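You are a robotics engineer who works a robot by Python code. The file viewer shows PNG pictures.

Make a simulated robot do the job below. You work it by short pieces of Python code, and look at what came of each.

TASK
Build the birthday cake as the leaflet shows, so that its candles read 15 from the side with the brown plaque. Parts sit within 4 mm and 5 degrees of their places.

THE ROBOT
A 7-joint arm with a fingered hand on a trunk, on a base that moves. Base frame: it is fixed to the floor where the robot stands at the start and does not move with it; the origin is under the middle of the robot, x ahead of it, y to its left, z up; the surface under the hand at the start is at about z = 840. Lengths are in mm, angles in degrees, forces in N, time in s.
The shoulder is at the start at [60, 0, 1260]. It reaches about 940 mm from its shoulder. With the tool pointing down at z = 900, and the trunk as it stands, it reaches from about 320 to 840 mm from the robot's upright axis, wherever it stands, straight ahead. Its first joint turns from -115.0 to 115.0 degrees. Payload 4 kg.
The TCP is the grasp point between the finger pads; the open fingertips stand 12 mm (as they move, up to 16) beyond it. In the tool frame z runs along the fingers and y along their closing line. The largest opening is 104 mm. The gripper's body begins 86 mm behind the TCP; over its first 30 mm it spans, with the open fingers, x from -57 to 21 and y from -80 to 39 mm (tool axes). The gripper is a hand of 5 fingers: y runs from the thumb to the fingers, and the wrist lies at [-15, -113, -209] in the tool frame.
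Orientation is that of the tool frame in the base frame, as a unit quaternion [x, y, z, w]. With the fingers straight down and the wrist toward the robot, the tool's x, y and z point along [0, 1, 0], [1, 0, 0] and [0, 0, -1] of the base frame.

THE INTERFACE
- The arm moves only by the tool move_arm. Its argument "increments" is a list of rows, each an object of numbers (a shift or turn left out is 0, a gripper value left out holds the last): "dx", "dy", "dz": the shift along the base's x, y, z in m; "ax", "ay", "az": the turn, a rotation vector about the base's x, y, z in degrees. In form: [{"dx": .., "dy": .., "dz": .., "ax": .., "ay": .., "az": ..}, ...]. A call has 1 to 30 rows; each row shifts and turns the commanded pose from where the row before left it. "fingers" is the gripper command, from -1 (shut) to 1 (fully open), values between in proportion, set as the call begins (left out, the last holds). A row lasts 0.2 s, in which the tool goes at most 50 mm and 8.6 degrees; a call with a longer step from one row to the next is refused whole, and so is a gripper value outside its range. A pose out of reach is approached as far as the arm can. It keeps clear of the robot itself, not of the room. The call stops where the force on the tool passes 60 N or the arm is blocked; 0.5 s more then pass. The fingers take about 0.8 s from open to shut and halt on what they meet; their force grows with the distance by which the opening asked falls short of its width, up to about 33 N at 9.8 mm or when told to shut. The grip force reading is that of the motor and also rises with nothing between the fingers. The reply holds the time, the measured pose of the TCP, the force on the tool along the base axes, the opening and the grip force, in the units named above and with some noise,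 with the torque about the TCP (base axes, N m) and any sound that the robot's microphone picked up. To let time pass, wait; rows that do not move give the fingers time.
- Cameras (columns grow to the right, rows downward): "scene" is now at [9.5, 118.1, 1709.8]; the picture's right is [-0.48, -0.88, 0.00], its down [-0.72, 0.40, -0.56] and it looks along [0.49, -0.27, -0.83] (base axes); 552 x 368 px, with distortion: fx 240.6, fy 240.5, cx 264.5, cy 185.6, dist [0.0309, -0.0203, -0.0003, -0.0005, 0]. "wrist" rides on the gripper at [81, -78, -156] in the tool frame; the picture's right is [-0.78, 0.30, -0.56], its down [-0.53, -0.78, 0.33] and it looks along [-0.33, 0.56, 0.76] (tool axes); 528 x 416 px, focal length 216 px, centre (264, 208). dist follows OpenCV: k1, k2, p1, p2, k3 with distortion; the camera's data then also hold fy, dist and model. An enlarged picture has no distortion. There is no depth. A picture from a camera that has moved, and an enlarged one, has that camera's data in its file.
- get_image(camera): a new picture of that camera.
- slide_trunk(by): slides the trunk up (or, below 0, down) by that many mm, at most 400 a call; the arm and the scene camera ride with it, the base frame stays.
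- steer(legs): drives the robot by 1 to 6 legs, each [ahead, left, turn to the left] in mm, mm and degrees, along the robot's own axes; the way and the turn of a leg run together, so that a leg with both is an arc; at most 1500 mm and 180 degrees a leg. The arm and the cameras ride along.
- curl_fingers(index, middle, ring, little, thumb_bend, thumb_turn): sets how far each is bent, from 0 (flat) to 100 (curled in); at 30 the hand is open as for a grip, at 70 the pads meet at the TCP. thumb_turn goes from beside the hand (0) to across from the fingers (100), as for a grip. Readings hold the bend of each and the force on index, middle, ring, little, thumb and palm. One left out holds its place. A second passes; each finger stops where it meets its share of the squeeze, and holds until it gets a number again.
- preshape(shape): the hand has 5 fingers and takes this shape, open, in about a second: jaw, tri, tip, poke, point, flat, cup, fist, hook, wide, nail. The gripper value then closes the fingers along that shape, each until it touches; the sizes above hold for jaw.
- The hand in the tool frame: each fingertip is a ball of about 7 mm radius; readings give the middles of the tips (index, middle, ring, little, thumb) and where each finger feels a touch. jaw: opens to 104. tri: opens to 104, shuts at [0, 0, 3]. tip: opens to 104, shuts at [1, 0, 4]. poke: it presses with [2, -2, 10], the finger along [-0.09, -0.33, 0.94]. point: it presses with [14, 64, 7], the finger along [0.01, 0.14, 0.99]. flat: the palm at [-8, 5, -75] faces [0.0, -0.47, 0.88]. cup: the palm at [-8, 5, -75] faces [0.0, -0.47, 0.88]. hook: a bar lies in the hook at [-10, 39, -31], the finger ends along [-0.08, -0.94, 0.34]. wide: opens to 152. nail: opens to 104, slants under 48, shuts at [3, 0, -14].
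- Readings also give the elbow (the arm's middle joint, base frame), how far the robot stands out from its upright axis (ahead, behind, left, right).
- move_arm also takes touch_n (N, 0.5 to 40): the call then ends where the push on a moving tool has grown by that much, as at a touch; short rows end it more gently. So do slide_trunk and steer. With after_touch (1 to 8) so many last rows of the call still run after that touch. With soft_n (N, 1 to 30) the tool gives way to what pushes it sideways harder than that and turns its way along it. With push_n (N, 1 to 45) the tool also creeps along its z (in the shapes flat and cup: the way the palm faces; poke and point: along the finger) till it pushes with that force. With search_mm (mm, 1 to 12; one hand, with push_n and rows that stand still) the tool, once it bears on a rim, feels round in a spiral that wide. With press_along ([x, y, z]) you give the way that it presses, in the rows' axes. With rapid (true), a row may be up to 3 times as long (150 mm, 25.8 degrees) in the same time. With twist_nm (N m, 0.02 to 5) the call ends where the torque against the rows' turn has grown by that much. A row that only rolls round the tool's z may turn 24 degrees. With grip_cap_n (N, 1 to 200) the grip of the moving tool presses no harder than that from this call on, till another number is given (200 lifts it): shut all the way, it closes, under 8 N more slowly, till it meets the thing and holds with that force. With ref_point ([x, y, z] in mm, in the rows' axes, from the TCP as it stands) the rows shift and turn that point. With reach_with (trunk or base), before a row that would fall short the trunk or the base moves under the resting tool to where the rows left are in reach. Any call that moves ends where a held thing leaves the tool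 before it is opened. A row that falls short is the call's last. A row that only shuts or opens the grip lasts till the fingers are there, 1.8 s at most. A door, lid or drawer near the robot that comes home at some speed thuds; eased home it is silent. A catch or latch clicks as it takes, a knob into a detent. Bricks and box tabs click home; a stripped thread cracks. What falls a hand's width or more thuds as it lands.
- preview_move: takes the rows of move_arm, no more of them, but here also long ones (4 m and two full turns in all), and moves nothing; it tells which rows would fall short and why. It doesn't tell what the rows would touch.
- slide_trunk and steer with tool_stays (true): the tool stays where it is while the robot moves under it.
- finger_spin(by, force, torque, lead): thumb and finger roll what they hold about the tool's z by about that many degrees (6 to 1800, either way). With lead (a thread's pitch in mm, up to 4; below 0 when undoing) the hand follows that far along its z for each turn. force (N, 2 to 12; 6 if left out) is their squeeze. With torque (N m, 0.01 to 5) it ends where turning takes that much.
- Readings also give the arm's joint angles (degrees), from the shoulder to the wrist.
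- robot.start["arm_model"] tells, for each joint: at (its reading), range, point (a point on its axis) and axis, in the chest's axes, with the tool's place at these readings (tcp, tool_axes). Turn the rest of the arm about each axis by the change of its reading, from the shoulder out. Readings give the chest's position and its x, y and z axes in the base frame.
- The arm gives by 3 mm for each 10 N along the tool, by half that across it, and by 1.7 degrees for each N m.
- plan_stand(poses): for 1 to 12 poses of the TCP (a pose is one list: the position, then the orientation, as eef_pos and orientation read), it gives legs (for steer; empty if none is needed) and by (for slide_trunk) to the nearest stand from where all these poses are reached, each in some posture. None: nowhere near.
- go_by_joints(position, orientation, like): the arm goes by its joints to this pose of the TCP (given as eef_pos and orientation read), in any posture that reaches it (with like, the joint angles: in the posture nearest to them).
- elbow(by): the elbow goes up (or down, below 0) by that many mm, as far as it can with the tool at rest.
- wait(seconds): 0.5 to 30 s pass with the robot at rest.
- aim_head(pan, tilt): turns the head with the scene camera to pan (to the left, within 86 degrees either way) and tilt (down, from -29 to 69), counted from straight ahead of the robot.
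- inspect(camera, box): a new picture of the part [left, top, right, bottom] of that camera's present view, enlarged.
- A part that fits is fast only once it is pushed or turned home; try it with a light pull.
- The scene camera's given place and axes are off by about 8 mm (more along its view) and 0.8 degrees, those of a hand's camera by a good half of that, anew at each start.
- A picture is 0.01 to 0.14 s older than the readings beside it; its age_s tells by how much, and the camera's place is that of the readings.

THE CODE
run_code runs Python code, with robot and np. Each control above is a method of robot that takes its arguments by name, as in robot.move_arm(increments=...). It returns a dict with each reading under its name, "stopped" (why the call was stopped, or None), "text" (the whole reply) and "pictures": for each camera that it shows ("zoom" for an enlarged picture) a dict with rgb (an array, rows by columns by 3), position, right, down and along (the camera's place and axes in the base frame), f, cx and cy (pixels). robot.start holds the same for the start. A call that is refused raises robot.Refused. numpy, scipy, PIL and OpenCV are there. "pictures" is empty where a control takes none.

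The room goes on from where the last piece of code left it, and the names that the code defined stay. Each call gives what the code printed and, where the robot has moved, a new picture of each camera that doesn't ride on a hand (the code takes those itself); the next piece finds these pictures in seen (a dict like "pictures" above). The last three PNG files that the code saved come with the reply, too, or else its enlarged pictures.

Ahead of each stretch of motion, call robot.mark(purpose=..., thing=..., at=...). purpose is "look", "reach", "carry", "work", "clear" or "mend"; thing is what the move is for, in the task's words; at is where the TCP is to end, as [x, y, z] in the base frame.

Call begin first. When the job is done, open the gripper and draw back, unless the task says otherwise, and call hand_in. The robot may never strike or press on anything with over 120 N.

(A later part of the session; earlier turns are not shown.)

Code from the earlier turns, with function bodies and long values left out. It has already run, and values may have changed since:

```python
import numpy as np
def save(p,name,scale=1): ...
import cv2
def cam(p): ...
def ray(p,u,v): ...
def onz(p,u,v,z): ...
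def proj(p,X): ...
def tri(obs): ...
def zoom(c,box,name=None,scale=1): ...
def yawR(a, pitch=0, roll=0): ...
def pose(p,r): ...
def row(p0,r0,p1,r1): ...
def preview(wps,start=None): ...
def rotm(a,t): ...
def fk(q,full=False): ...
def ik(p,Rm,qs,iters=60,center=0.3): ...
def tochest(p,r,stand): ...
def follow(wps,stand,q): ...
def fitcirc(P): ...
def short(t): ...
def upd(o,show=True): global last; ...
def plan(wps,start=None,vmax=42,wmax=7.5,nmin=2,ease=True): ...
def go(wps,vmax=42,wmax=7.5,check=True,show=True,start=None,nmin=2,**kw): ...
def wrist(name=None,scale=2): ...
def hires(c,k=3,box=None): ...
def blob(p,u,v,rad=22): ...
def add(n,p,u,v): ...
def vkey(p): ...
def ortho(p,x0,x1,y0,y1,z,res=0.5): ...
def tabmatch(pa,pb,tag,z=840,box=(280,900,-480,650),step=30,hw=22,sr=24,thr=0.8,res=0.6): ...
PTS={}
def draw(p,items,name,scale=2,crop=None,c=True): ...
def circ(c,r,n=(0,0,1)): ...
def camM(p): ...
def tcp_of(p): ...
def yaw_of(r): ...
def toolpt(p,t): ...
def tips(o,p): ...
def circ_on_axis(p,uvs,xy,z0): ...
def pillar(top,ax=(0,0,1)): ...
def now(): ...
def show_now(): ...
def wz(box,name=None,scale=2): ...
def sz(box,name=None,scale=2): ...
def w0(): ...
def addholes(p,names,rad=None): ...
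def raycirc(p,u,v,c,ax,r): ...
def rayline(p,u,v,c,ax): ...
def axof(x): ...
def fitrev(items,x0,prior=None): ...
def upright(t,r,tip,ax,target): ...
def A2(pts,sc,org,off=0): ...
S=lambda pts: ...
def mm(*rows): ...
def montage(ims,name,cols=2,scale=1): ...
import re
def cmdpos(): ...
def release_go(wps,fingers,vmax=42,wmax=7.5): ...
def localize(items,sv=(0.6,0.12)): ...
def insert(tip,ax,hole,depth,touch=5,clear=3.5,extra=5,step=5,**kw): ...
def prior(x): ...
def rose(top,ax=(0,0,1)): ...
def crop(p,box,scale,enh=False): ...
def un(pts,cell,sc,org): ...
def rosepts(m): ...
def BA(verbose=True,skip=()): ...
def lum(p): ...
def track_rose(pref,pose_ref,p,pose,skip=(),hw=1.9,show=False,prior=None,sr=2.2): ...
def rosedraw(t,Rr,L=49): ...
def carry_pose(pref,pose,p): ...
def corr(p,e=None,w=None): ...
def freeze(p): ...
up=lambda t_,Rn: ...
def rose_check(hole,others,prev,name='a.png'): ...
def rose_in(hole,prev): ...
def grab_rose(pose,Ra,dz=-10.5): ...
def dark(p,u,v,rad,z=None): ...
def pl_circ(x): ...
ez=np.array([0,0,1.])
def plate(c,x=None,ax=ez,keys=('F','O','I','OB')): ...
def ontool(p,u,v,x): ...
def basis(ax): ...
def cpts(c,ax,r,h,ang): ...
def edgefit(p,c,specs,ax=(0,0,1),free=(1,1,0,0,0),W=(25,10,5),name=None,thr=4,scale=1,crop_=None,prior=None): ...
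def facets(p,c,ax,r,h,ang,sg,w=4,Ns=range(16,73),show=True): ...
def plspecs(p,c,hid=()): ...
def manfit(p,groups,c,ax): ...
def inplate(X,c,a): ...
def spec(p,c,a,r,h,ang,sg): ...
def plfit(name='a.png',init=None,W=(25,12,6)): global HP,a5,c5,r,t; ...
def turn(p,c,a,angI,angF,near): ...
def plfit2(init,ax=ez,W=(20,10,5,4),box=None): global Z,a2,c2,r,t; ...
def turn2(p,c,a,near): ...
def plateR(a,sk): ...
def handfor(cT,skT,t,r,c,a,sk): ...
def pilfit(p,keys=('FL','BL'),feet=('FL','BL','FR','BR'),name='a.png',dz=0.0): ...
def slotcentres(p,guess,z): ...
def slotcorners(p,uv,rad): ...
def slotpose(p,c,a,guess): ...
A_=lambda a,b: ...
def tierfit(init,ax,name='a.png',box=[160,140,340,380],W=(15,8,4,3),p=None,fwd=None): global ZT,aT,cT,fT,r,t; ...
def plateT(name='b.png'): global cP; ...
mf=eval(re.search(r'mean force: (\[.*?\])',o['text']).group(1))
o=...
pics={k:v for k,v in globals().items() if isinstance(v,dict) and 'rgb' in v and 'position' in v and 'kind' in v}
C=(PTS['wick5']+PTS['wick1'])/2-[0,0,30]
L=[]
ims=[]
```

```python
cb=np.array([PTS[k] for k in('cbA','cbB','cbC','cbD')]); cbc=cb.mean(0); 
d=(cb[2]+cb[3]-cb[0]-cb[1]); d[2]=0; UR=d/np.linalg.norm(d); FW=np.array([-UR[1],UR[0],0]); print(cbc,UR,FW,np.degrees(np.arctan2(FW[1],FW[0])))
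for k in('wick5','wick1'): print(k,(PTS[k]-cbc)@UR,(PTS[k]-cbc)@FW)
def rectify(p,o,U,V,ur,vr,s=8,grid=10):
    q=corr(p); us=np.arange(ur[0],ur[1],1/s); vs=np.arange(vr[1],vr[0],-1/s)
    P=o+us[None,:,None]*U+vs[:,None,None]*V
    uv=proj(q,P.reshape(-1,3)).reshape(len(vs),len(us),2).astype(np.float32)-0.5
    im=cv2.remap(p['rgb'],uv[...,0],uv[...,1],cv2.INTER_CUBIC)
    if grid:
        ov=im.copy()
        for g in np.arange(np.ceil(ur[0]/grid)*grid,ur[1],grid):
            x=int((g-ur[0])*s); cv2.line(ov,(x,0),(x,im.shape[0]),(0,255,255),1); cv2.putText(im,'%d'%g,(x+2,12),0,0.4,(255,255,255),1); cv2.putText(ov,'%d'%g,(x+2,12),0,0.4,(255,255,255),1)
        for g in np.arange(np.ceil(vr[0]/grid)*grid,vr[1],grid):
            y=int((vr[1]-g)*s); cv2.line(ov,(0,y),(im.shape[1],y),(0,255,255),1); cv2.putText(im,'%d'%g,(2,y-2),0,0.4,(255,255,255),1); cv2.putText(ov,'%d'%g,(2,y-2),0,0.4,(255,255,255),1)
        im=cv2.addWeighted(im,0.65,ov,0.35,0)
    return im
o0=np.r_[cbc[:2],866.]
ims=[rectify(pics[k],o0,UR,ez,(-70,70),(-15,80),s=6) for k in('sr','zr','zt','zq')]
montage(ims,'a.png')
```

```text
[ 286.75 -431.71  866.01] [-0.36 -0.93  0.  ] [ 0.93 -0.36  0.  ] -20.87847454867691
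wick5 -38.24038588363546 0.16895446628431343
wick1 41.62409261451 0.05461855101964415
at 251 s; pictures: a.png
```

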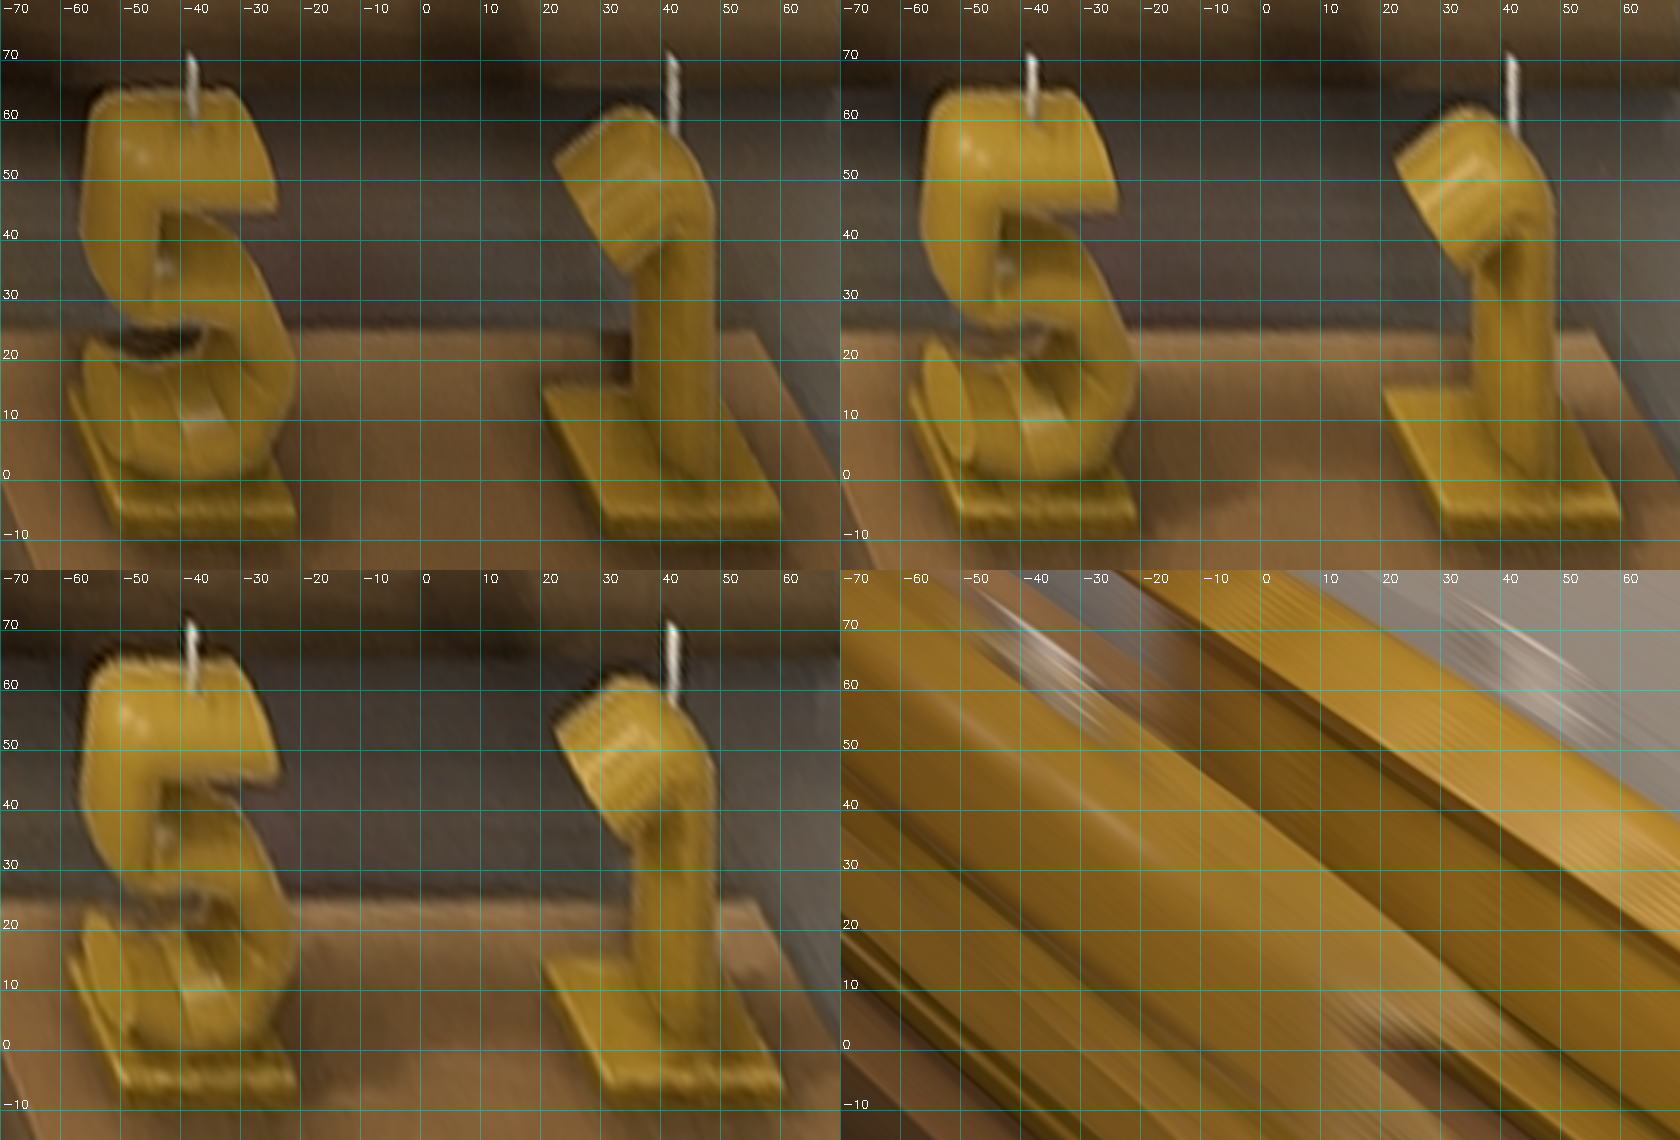

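```python
YC=-20.9
def cpt(u,h,f=0): return o0+UR*u+FW*f+ez*h
G1=cpt(38.5,47.5); print(G1)
t,r=now()
hov=G1+[0,0,62]
wps=[(t+[0,0,52],r),(np.array([490,-170,1135.]),yawR(-12)),(hov+[25,45,45],yawR(YC+1)),(hov,yawR(YC))]
print(preview(wps+[(G1+[0,0,3],yawR(YC))])[:600])
robot.mark(purpose='reach',thing='candle 1',at=[float(x) for x in hov.round()])
o=go(wps)
if not o['stopped']:
    o=upd(robot.preshape(shape='tip')); print(o['fingertips'])
    t,r=show_now()
    HC1=hires('wrist',4,box=[130,110,400,330]); save(HC1,'a.png',1.4)
```

```text
[ 273.03 -467.68  913.5 ]
every row is in reach
fingertips at the last pose, as now bent (base frame): [[354.0, -491.0, 927.0], [349.0, -507.0, 926.0], [343.0, -522.0, 930.0], [330.0, -538.0, 950.0], [196.0, -438.0, 931.0]]
t 256.4 stop None pos [274.6, -465.9, 972.1] yaw -20.7 z-axis [-0.01  0.01 -1.  ] F [-0.1, -0.2, -1.4] T [0.0, -0.01, 0.01] w 151.8 gf 0.0 ff [0.0, 0.0, 0.0, 0.0, 0.0, 0.0] q [  91.   52.   18.   98.   55.   21. -111.]
t 257.3 stop None pos [274.5, -465.9, 971.8] yaw -20.7 z-axis [-0.01  0.01 -1.  ] F [0.2, -0.1, 0.2] T [-0.01, 0.01, -0.02] w 104.2 gf 0.1 ff [0.0, 0.0, 0.1, 0.0, 0.0, 0.0] q [  91.   52.   18.   98.   55.   21. -111.]
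[[1.3, 59.0, 2.1], [-9.4, -3.7, -45.8], [-25.8, -7.4, -52.1], [-36.4, -7.5, -54.7], [0.6, -59.7, 0.3]]
now [ 274.07 -467.97  971.84] yaw -20.66 tilt [-0.49  0.49]
at 257 s; pictures: scene, a.png
```

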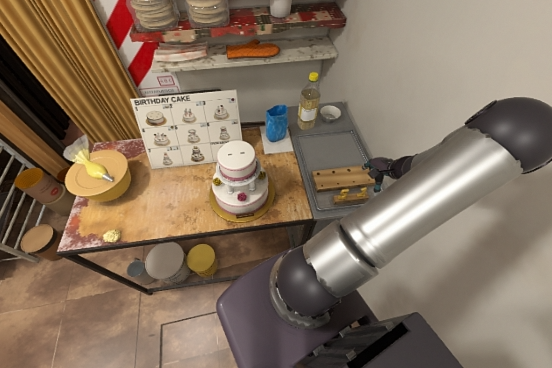

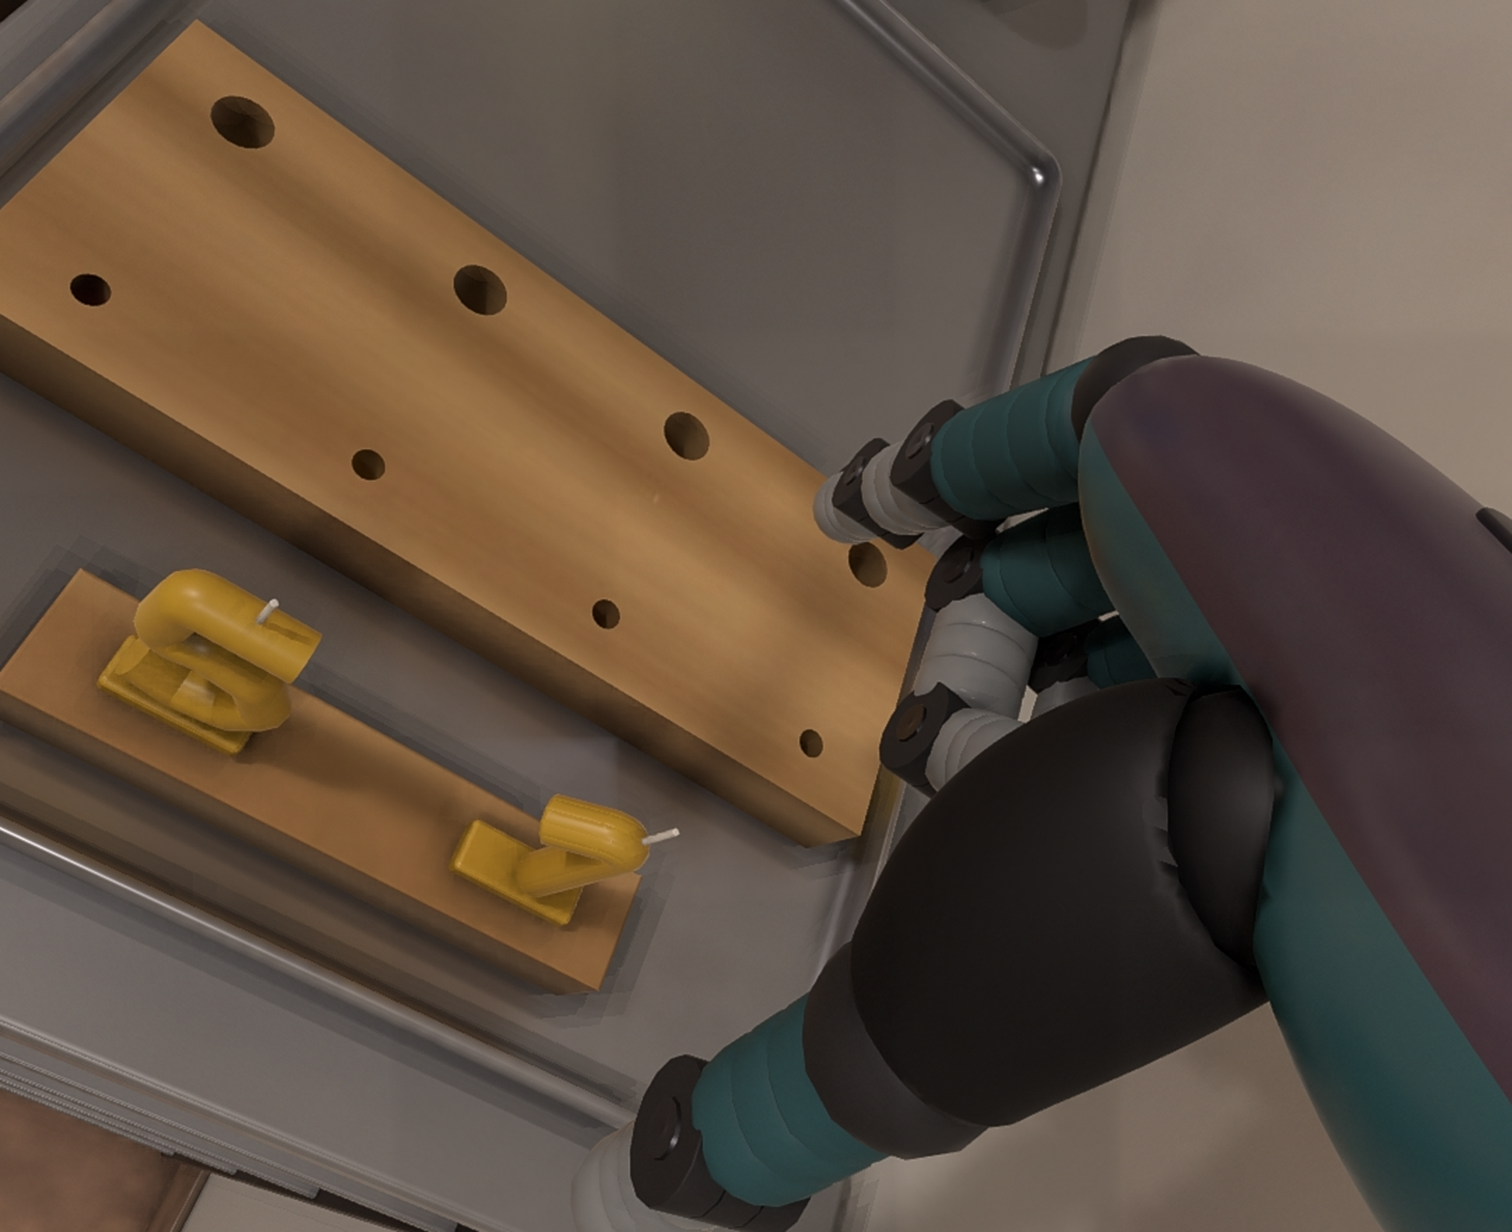

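```python
SC=hires('scene',6,box=[200,125,285,225]); 
cT0=np.array([531.0,-58.6,1091.2]); LR=np.array([np.sin(np.radians(19.15)),np.cos(np.radians(19.15)),0]); CF=np.array([LR[1],-LR[0],0])
def rect(c,U,V,a,b): return np.array([c+U*a*i+V*b*j for i,j in((1,1),(1,-1),(-1,-1),(-1,1),(1,1))])
its=[(cpts(cT0,ez,63.8,-2.5,np.arange(0,361,4.)),),(rect(cT0+LR*21.05,LR,CF,7,2.65),(255,0,0)),(rect(cT0-LR*21.05,LR,CF,7,2.65),(255,0,0))]
a=draw(SC,[],None,scale=1.7); b=draw(SC,its,None,scale=1.7); montage([a,b],'a.png')
Z1=hires('wrist',6,box=[135,195,270,300])
its=[(PTS['wick1'],),(PTS['wick5'],),(rect(cpt(40,5),UR,FW,15,6),),(rect(cpt(-40,5),UR,FW,15,6),),(np.array([cpt(42,5),cpt(42,54),cpt(28,44)]),(255,0,0)),(np.array([cpt(-27.5,55),cpt(-50.5,55),cpt(-51,37)]),(255,0,0)),(np.array([PTS[k] for k in('cbA','cbB','cbD','cbC','cbA')]),)]
draw(Z1,its,'b.png',scale=2)
```

```text
at 257 s; pictures: a.png, b.png
```

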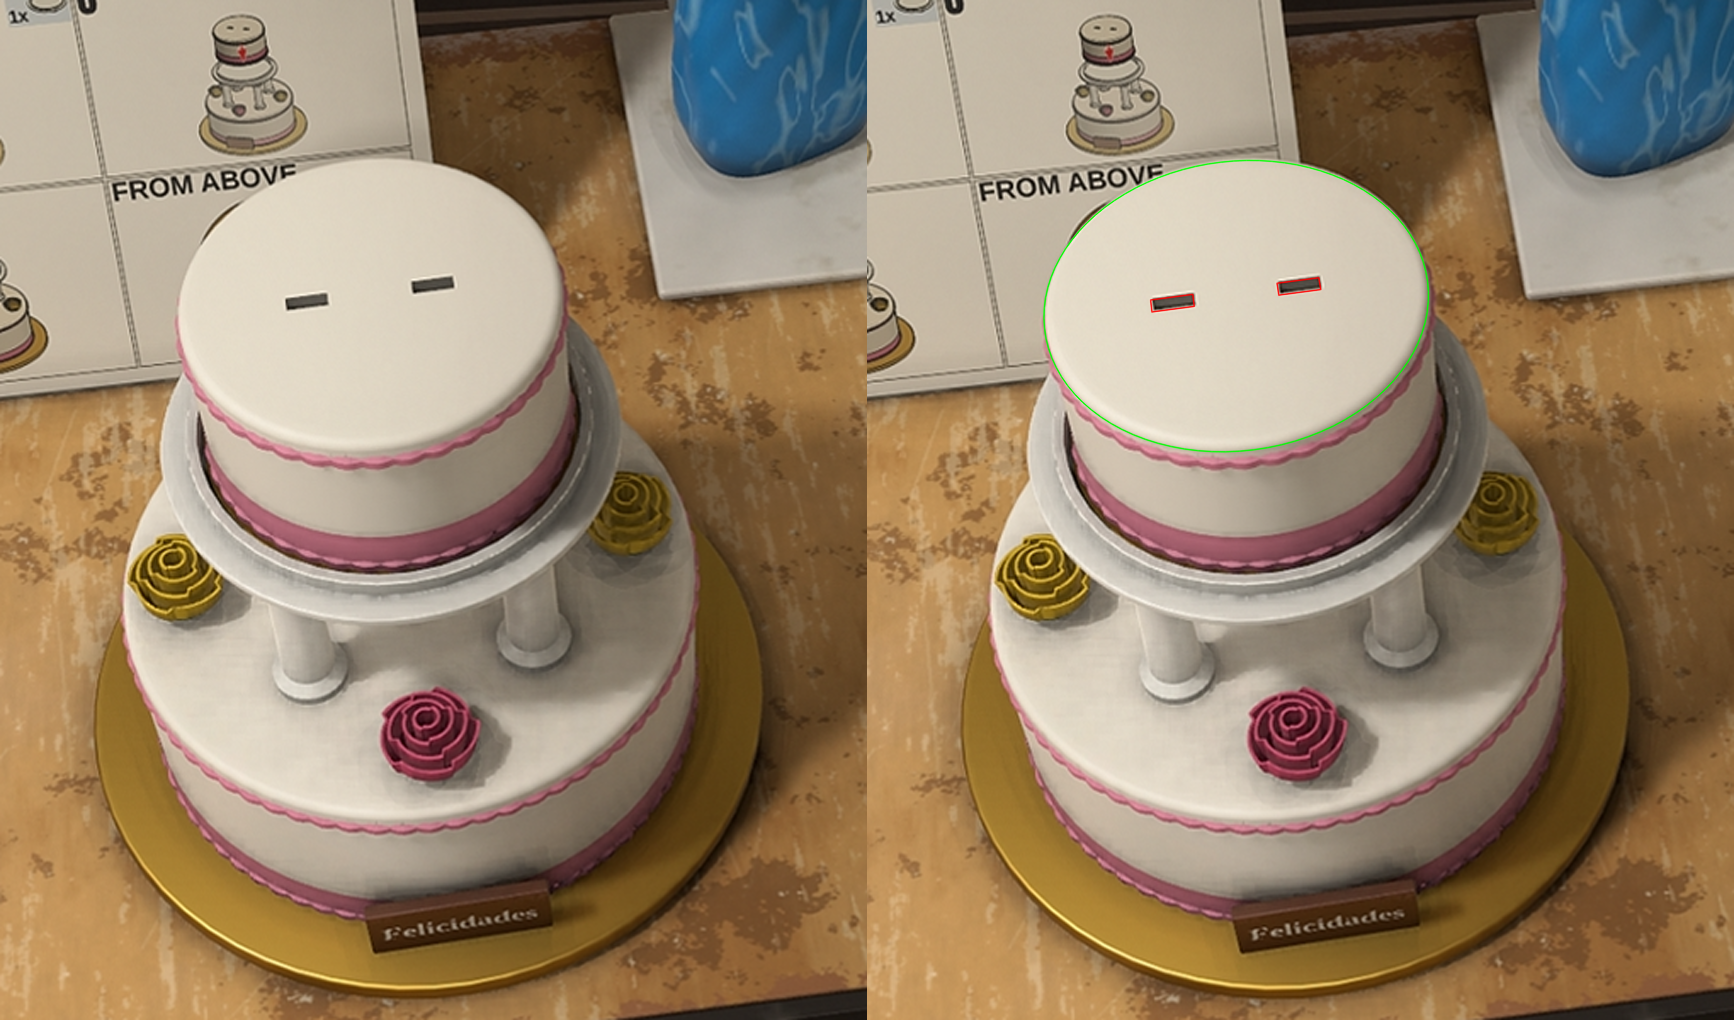

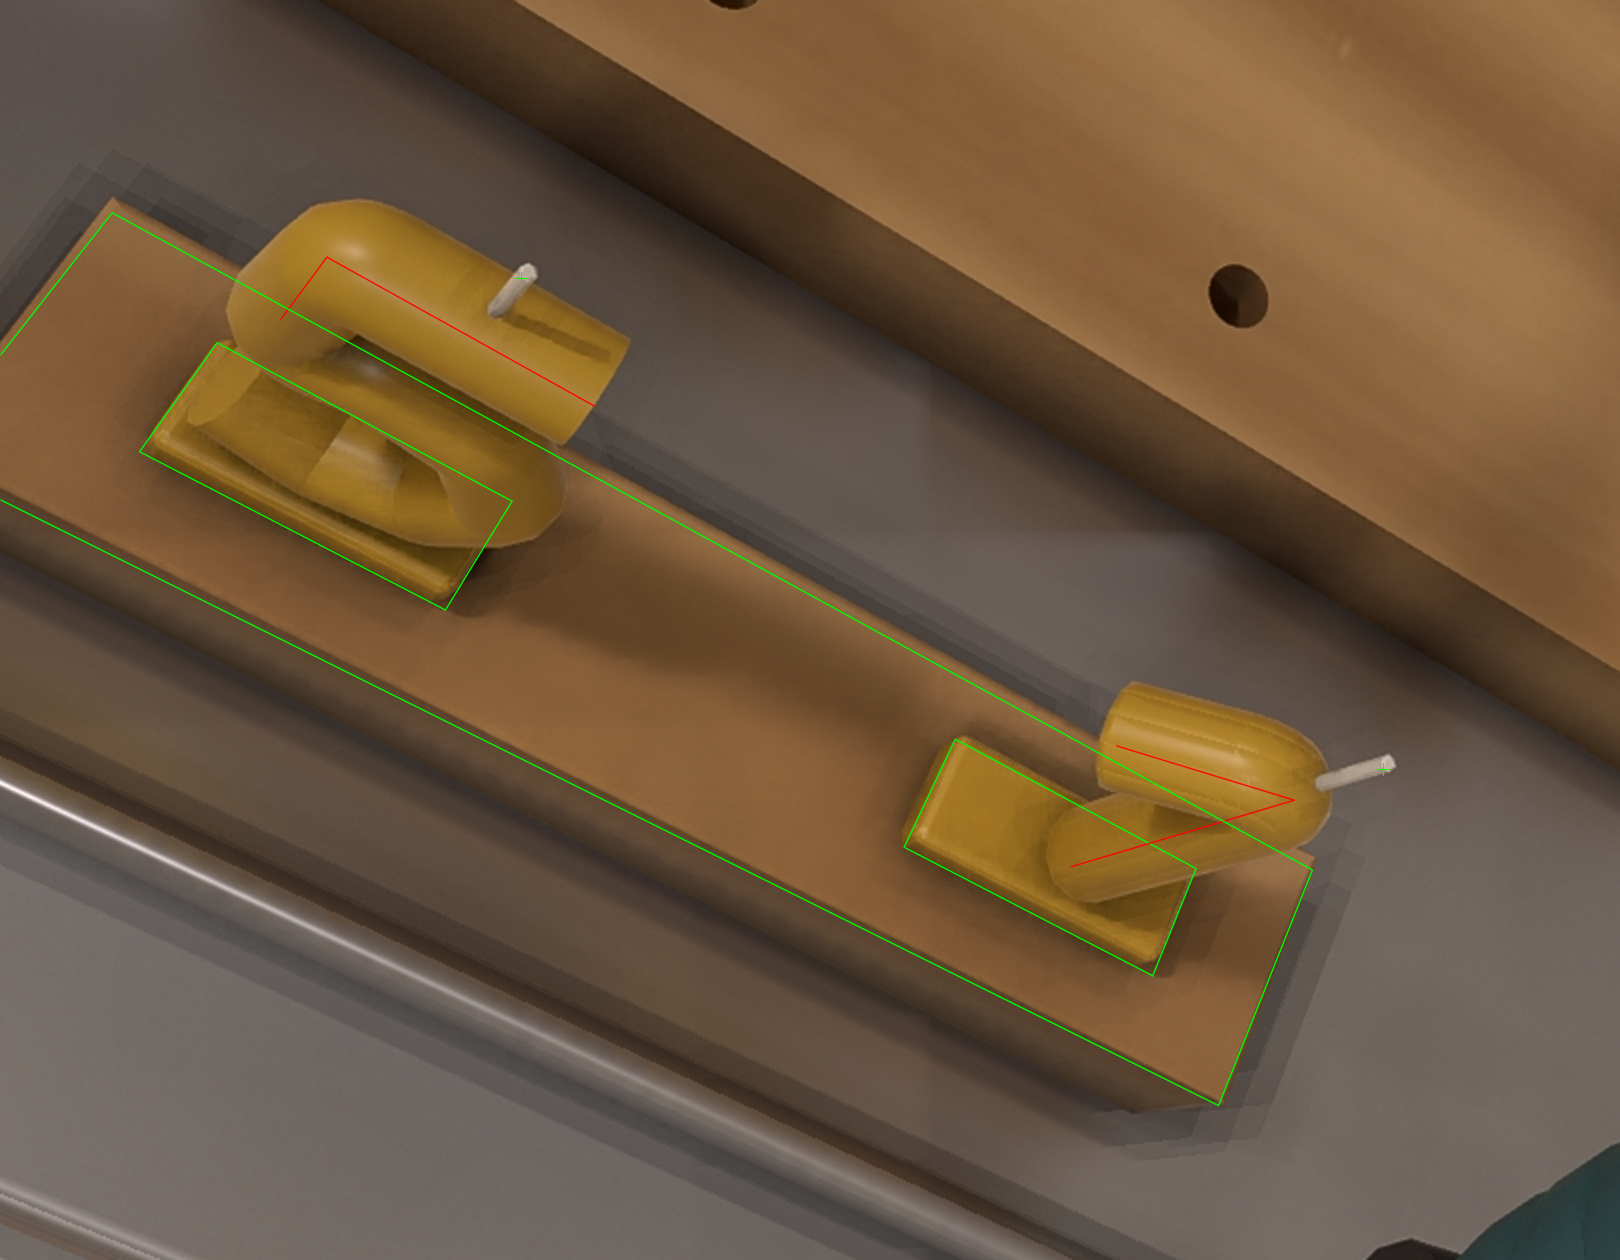

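```python
T1=cpt(39.3,48+4,0.2)
t,r=now(); print(t,cmdpos())
robot.mark(purpose='reach',thing='candle 1',at=[float(x) for x in T1.round()])
o=go([(T1+[0,0,20],yawR(YC)),(T1,yawR(YC))],start=(t,r),vmax=14,fingers=-0.4)
print(o['fingertips']); t,r=show_now(); print('in block frame',(t-o0)@UR,(t-o0)@FW,t[2]-866)
Z2=hires('wrist',6,box=[200,170,340,320])
its=[(PTS['wick1'],),(rect(cpt(40,5),UR,FW,15,6),),(np.array([cpt(42,5),cpt(42,54),cpt(28,44)]),(255,0,0)),(np.array([PTS[k] for k in('cbA','cbB','cbD','cbC','cbA')]),)]+tips(o,Z2)
draw(Z2,its,'a.png',scale=1.6)
```

```text
[ 274.07 -467.97  971.84] [ 274.08 -467.26  973.19]
t 259.2 stop None pos [271.9, -466.7, 920.1] yaw -21.2 z-axis [ 0.  0. -1.] F [0.1, 0.5, -0.9] T [-0.03, -0.05, -0.03] w 30.6 gf 0.1 ff [0.0, 0.0, 0.0, 0.0, 0.1, 0.0] q [  96.   62.   24.   96.   57.   15. -120.]
[[1.0, 21.2, 4.0], [-9.2, -3.8, -46.3], [-25.2, -6.9, -56.7], [-36.5, -7.6, -62.4], [-0.3, -22.3, 3.3]]
now [ 272.12 -468.96  919.81] yaw -21.20 tilt [0.29 0.06]
in block frame 40.01873991798323 -0.40283132118804443 53.81053837353329
at 259 s; pictures: scene, a.png
```

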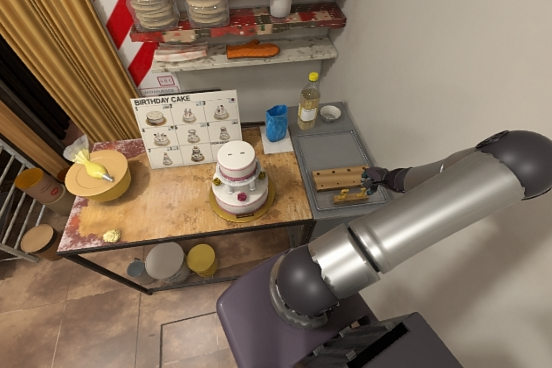

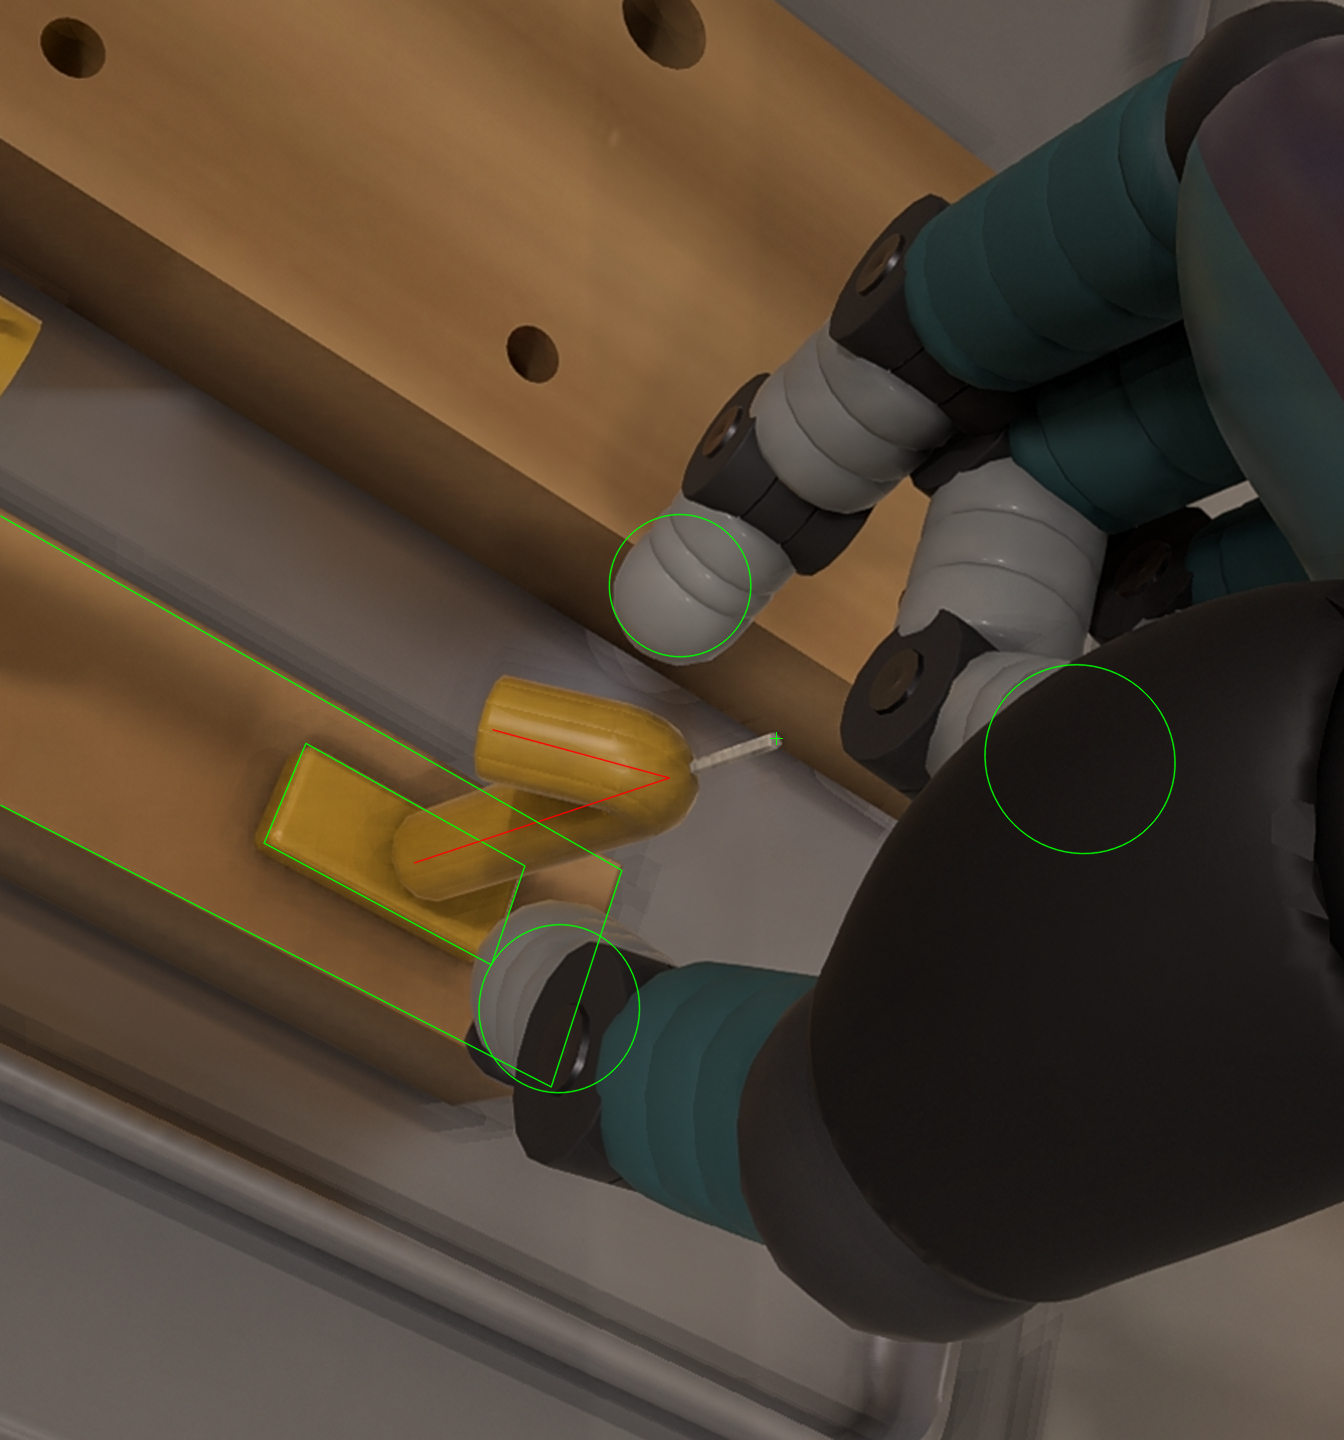

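```python
d=-UR*0.6+FW*0.7+ez*-2.2
o=upd(robot.move_arm(increments=mm(d/2,d/2),fingers=-0.58))
t,r=show_now(); print('in block frame',(t-o0)@UR,(t-o0)@FW,t[2]-866,o['fingertips'])
if abs(t[2]-866-51.6)<1.8 and abs((t-o0)@UR-39.4)<1.8:
    o=upd(robot.move_arm(increments=[dict()],fingers=-1,grip_cap_n=7)); print(o['fingertips'])
    t,r=show_now()
Z3=hires('wrist',6,box=[200,190,320,300])
its=[(PTS['wick1'],),(rect(cpt(40,5),UR,FW,15,6),),(np.array([cpt(42,5),cpt(42,54),cpt(28,44)]),(255,0,0)),(np.array([PTS[k] for k in('cbA','cbB','cbD','cbC','cbA')]),)]+tips(o,Z3)
draw(Z3,its,'a.png',scale=1.8)
```

```text
t 260.2 stop None pos [273.4, -466.7, 918.0] yaw -21.2 z-axis [ 0.  0. -1.] F [0.2, -0.2, -0.2] T [0.0, -0.03, -0.02] w 22.8 gf 0.1 ff [0.1, 0.0, 0.0, 0.0, 0.0, 0.0] q [  96.   62.   25.   96.   57.   14. -120.]
now [ 274.18 -468.32  916.91] yaw -21.18 tilt [ 0.26 -0.  ]
in block frame 38.6844691263314 1.3000995998910834 50.907826774845034 [[1.0, 15.5, 3.2], [-8.6, -3.5, -48.3], [-25.2, -6.9, -56.7], [-36.5, -7.6, -62.4], [-0.2, -14.6, 1.9]]
t 261.9 stop None pos [273.4, -466.7, 917.9] yaw -21.2 z-axis [ 0.  0. -1.] F [-0.2, 0.5, 0.3] T [0.04, 0.02, 0.02] w 6.4 gf 6.8 ff [6.0, 0.1, 0.1, 0.1, 6.1, 0.0] q [  96.   62.   25.   96.   57.   14. -120.]
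    touch [[0.1, 5.3, 4.0], None, None, None, [-1.8, -3.9, 3.1]]
[[1.5, 10.8, 4.0], [-9.6, -3.8, -53.8], [-24.7, -7.5, -61.7], [-36.2, -8.1, -67.5], [0.2, -10.5, 2.6]]
now [ 274.2 -468.2  916.8] yaw -21.17 tilt [0.27 0.  ]
at 262 s; pictures: scene, a.png
```

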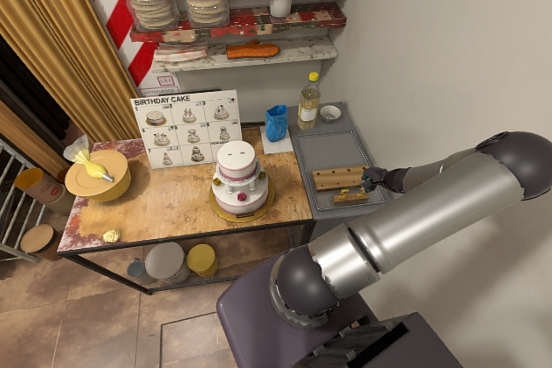

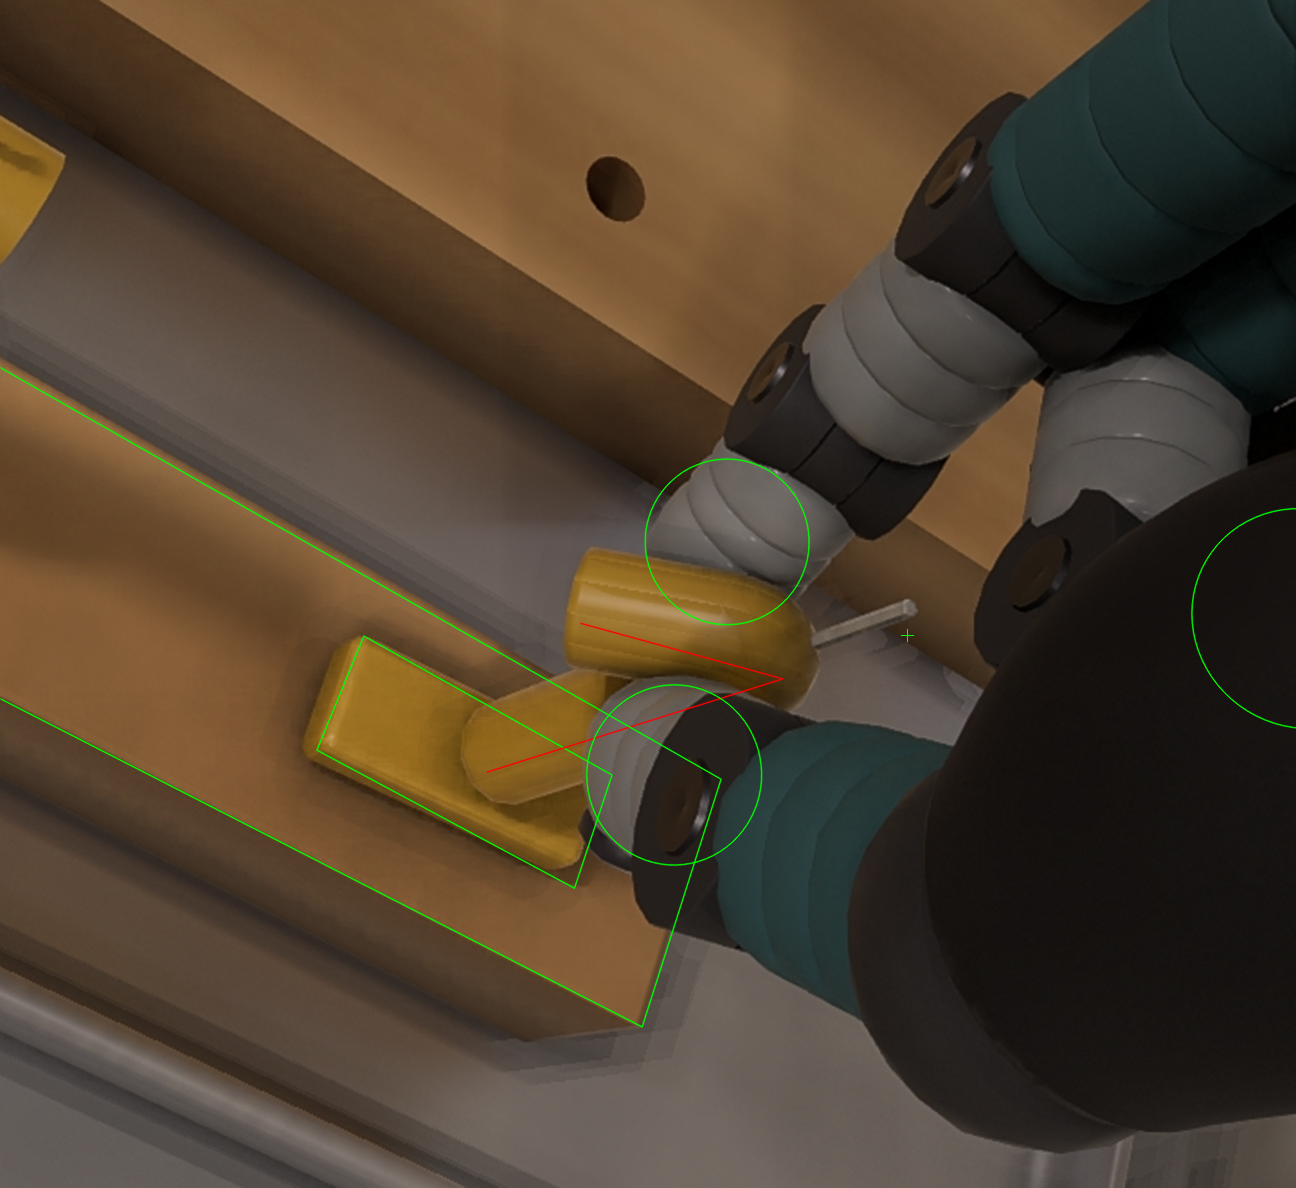

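```python
robot.mark(purpose='carry',thing='candle 1',at=[274,-468,955])
o=upd(robot.move_arm(increments=mm((0,0,3),(0,0,5),(0,0,7),(0,0,8),(0,0,8),(0,0,5),(0,0,2))))
print(o['fingertips']); t,r=show_now()
Z4=hires('wrist',6,box=[200,190,320,300]); save(Z4,'a.png',2)
S4=sz([335,170,395,210],'b.png',2.5)
```

```text
t 263.7 stop None pos [275.4, -466.8, 955.8] yaw -21.2 z-axis [ 0.  0. -1.] F [0.0, -0.1, -0.4] T [0.04, -0.01, -0.01] w 6.0 gf 6.8 ff [6.3, 0.0, 0.0, 0.0, 6.2, 0.0] q [  93.   55.   21.   98.   57.   18. -116.]
    touch [[-0.3, 6.1, 4.2], None, None, None, [-1.4, -3.7, 3.7]]
[[1.5, 10.8, 4.0], [-9.0, -1.6, -58.2], [-25.0, -3.5, -66.4], [-36.9, -6.0, -70.2], [-0.3, -9.0, 3.0]]
now [ 273.28 -467.92  954.74] yaw -21.13 tilt [0.23 0.13]
at 264 s; pictures: scene, a.png, b.png
```

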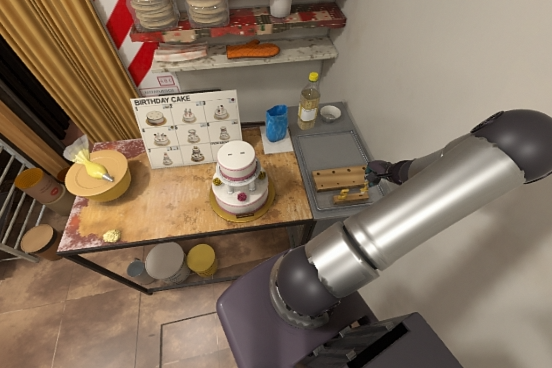

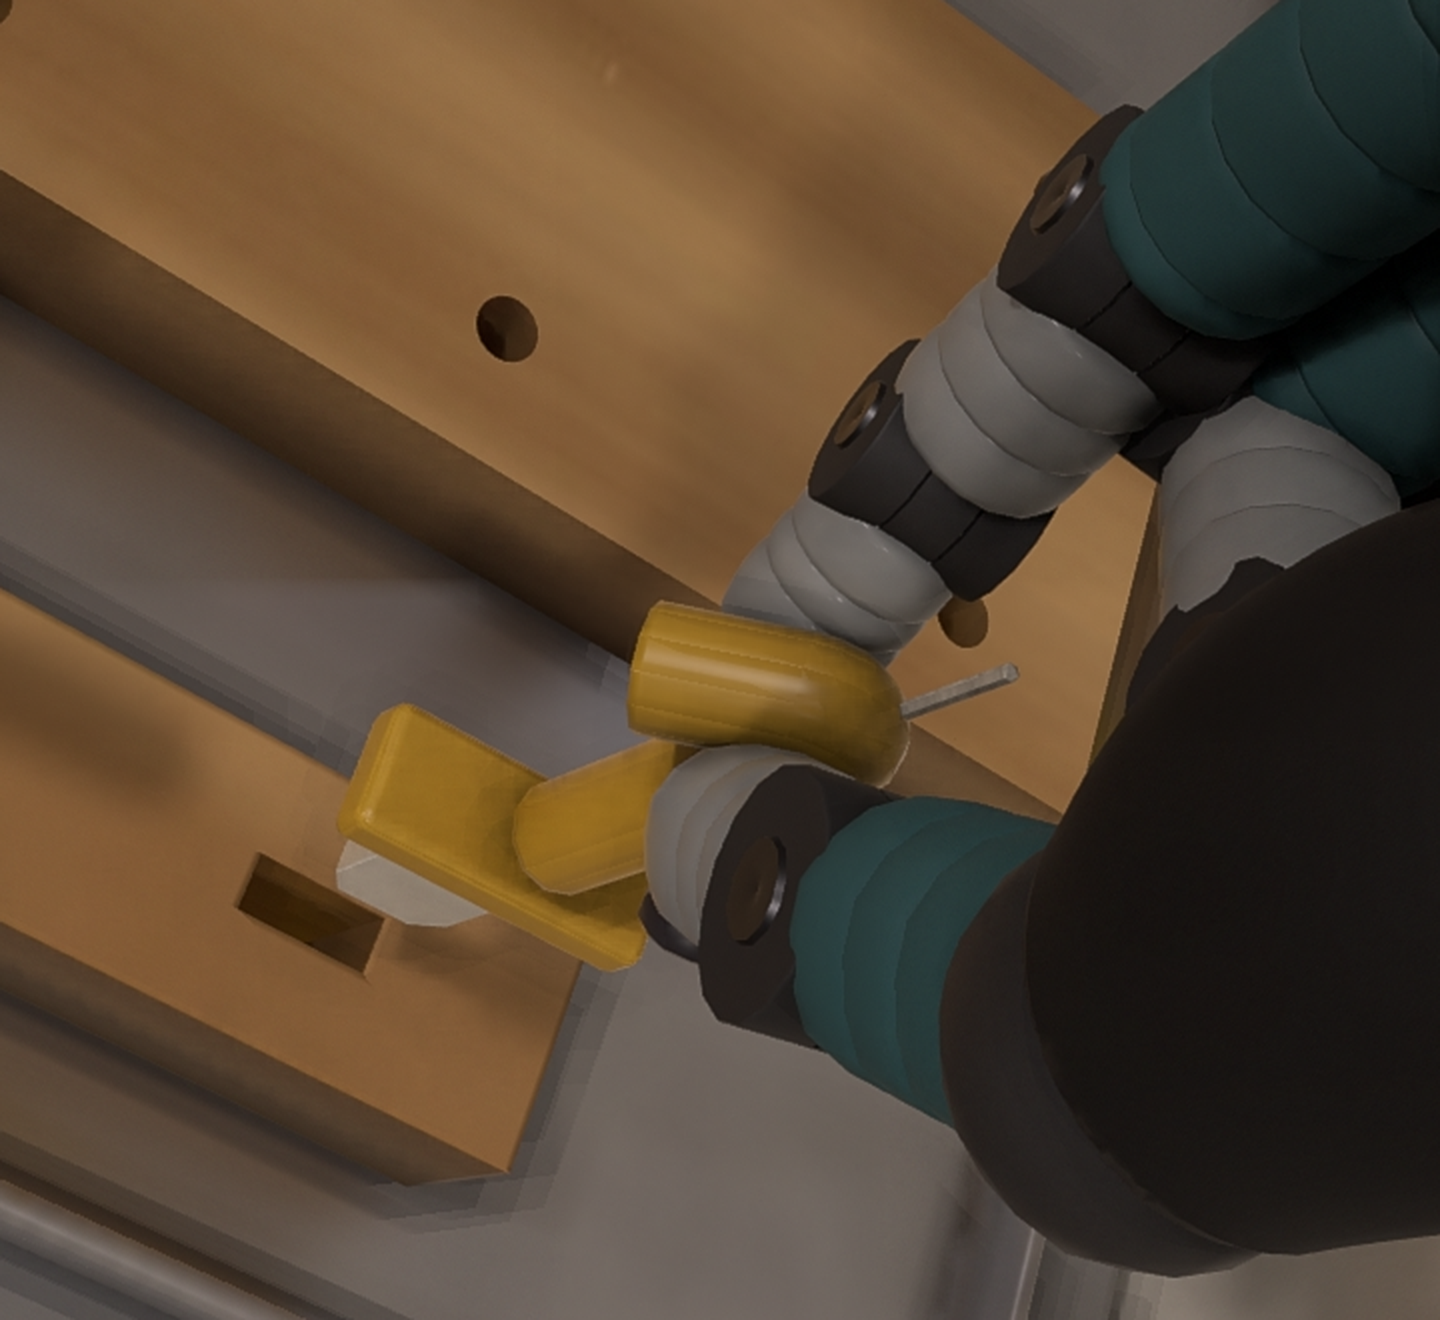

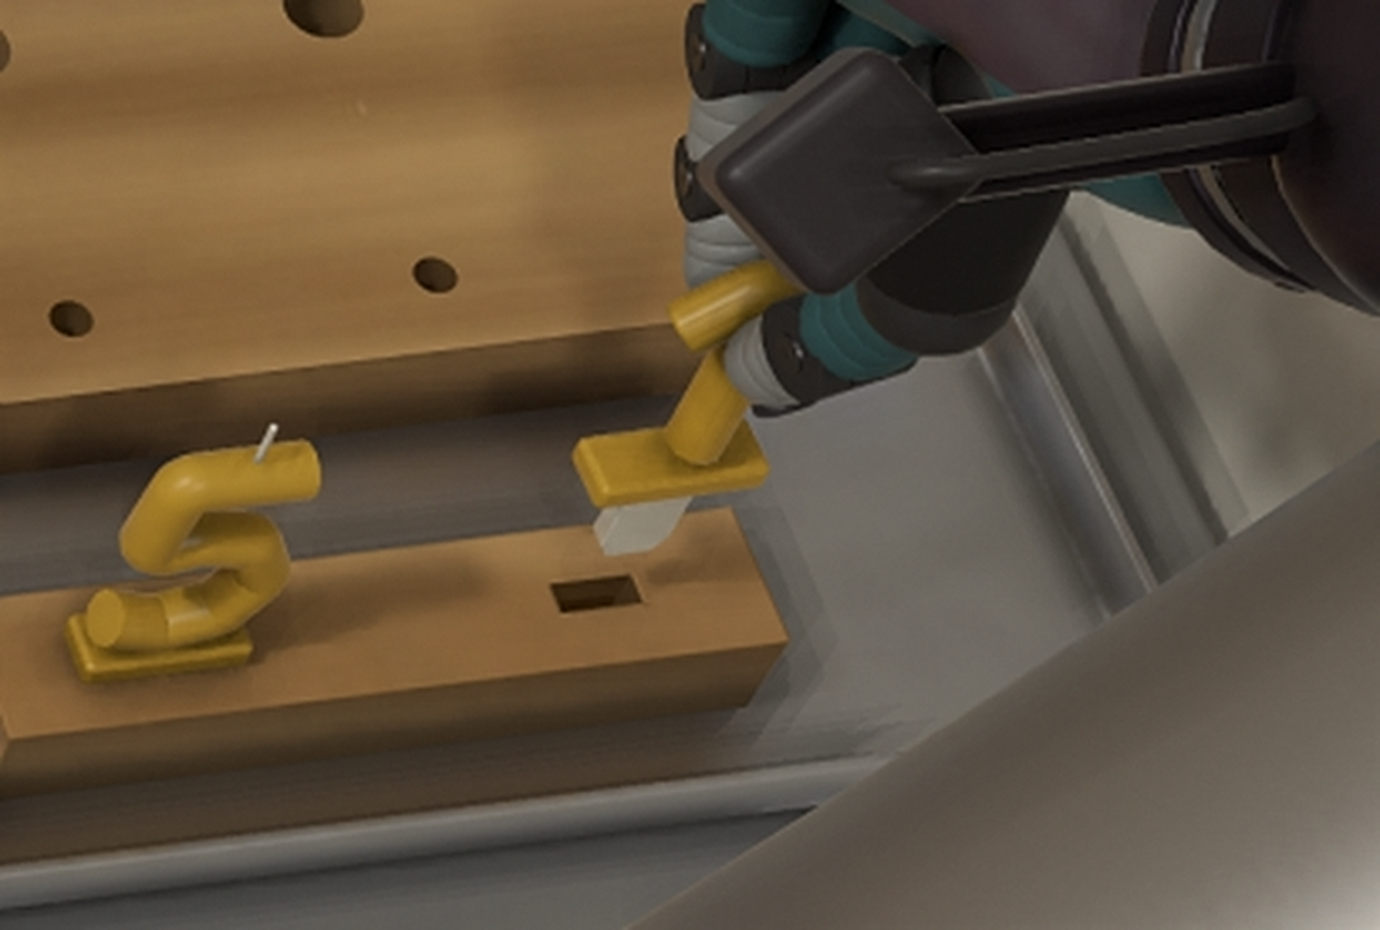

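```python
W4=wz([222,238,272,278]); S4b=sz([355,184,372,199])
print(W4['rgb'].shape,S4b['rgb'].shape,W4['f'],S4b['f'])
save(W4,'a.png',3); save(S4b,'b.png',2.5)
```

```text
(416, 528, 3) (372, 552, 3) 2248.3 3550.1
at 264 s; pictures: a.png, b.png
```

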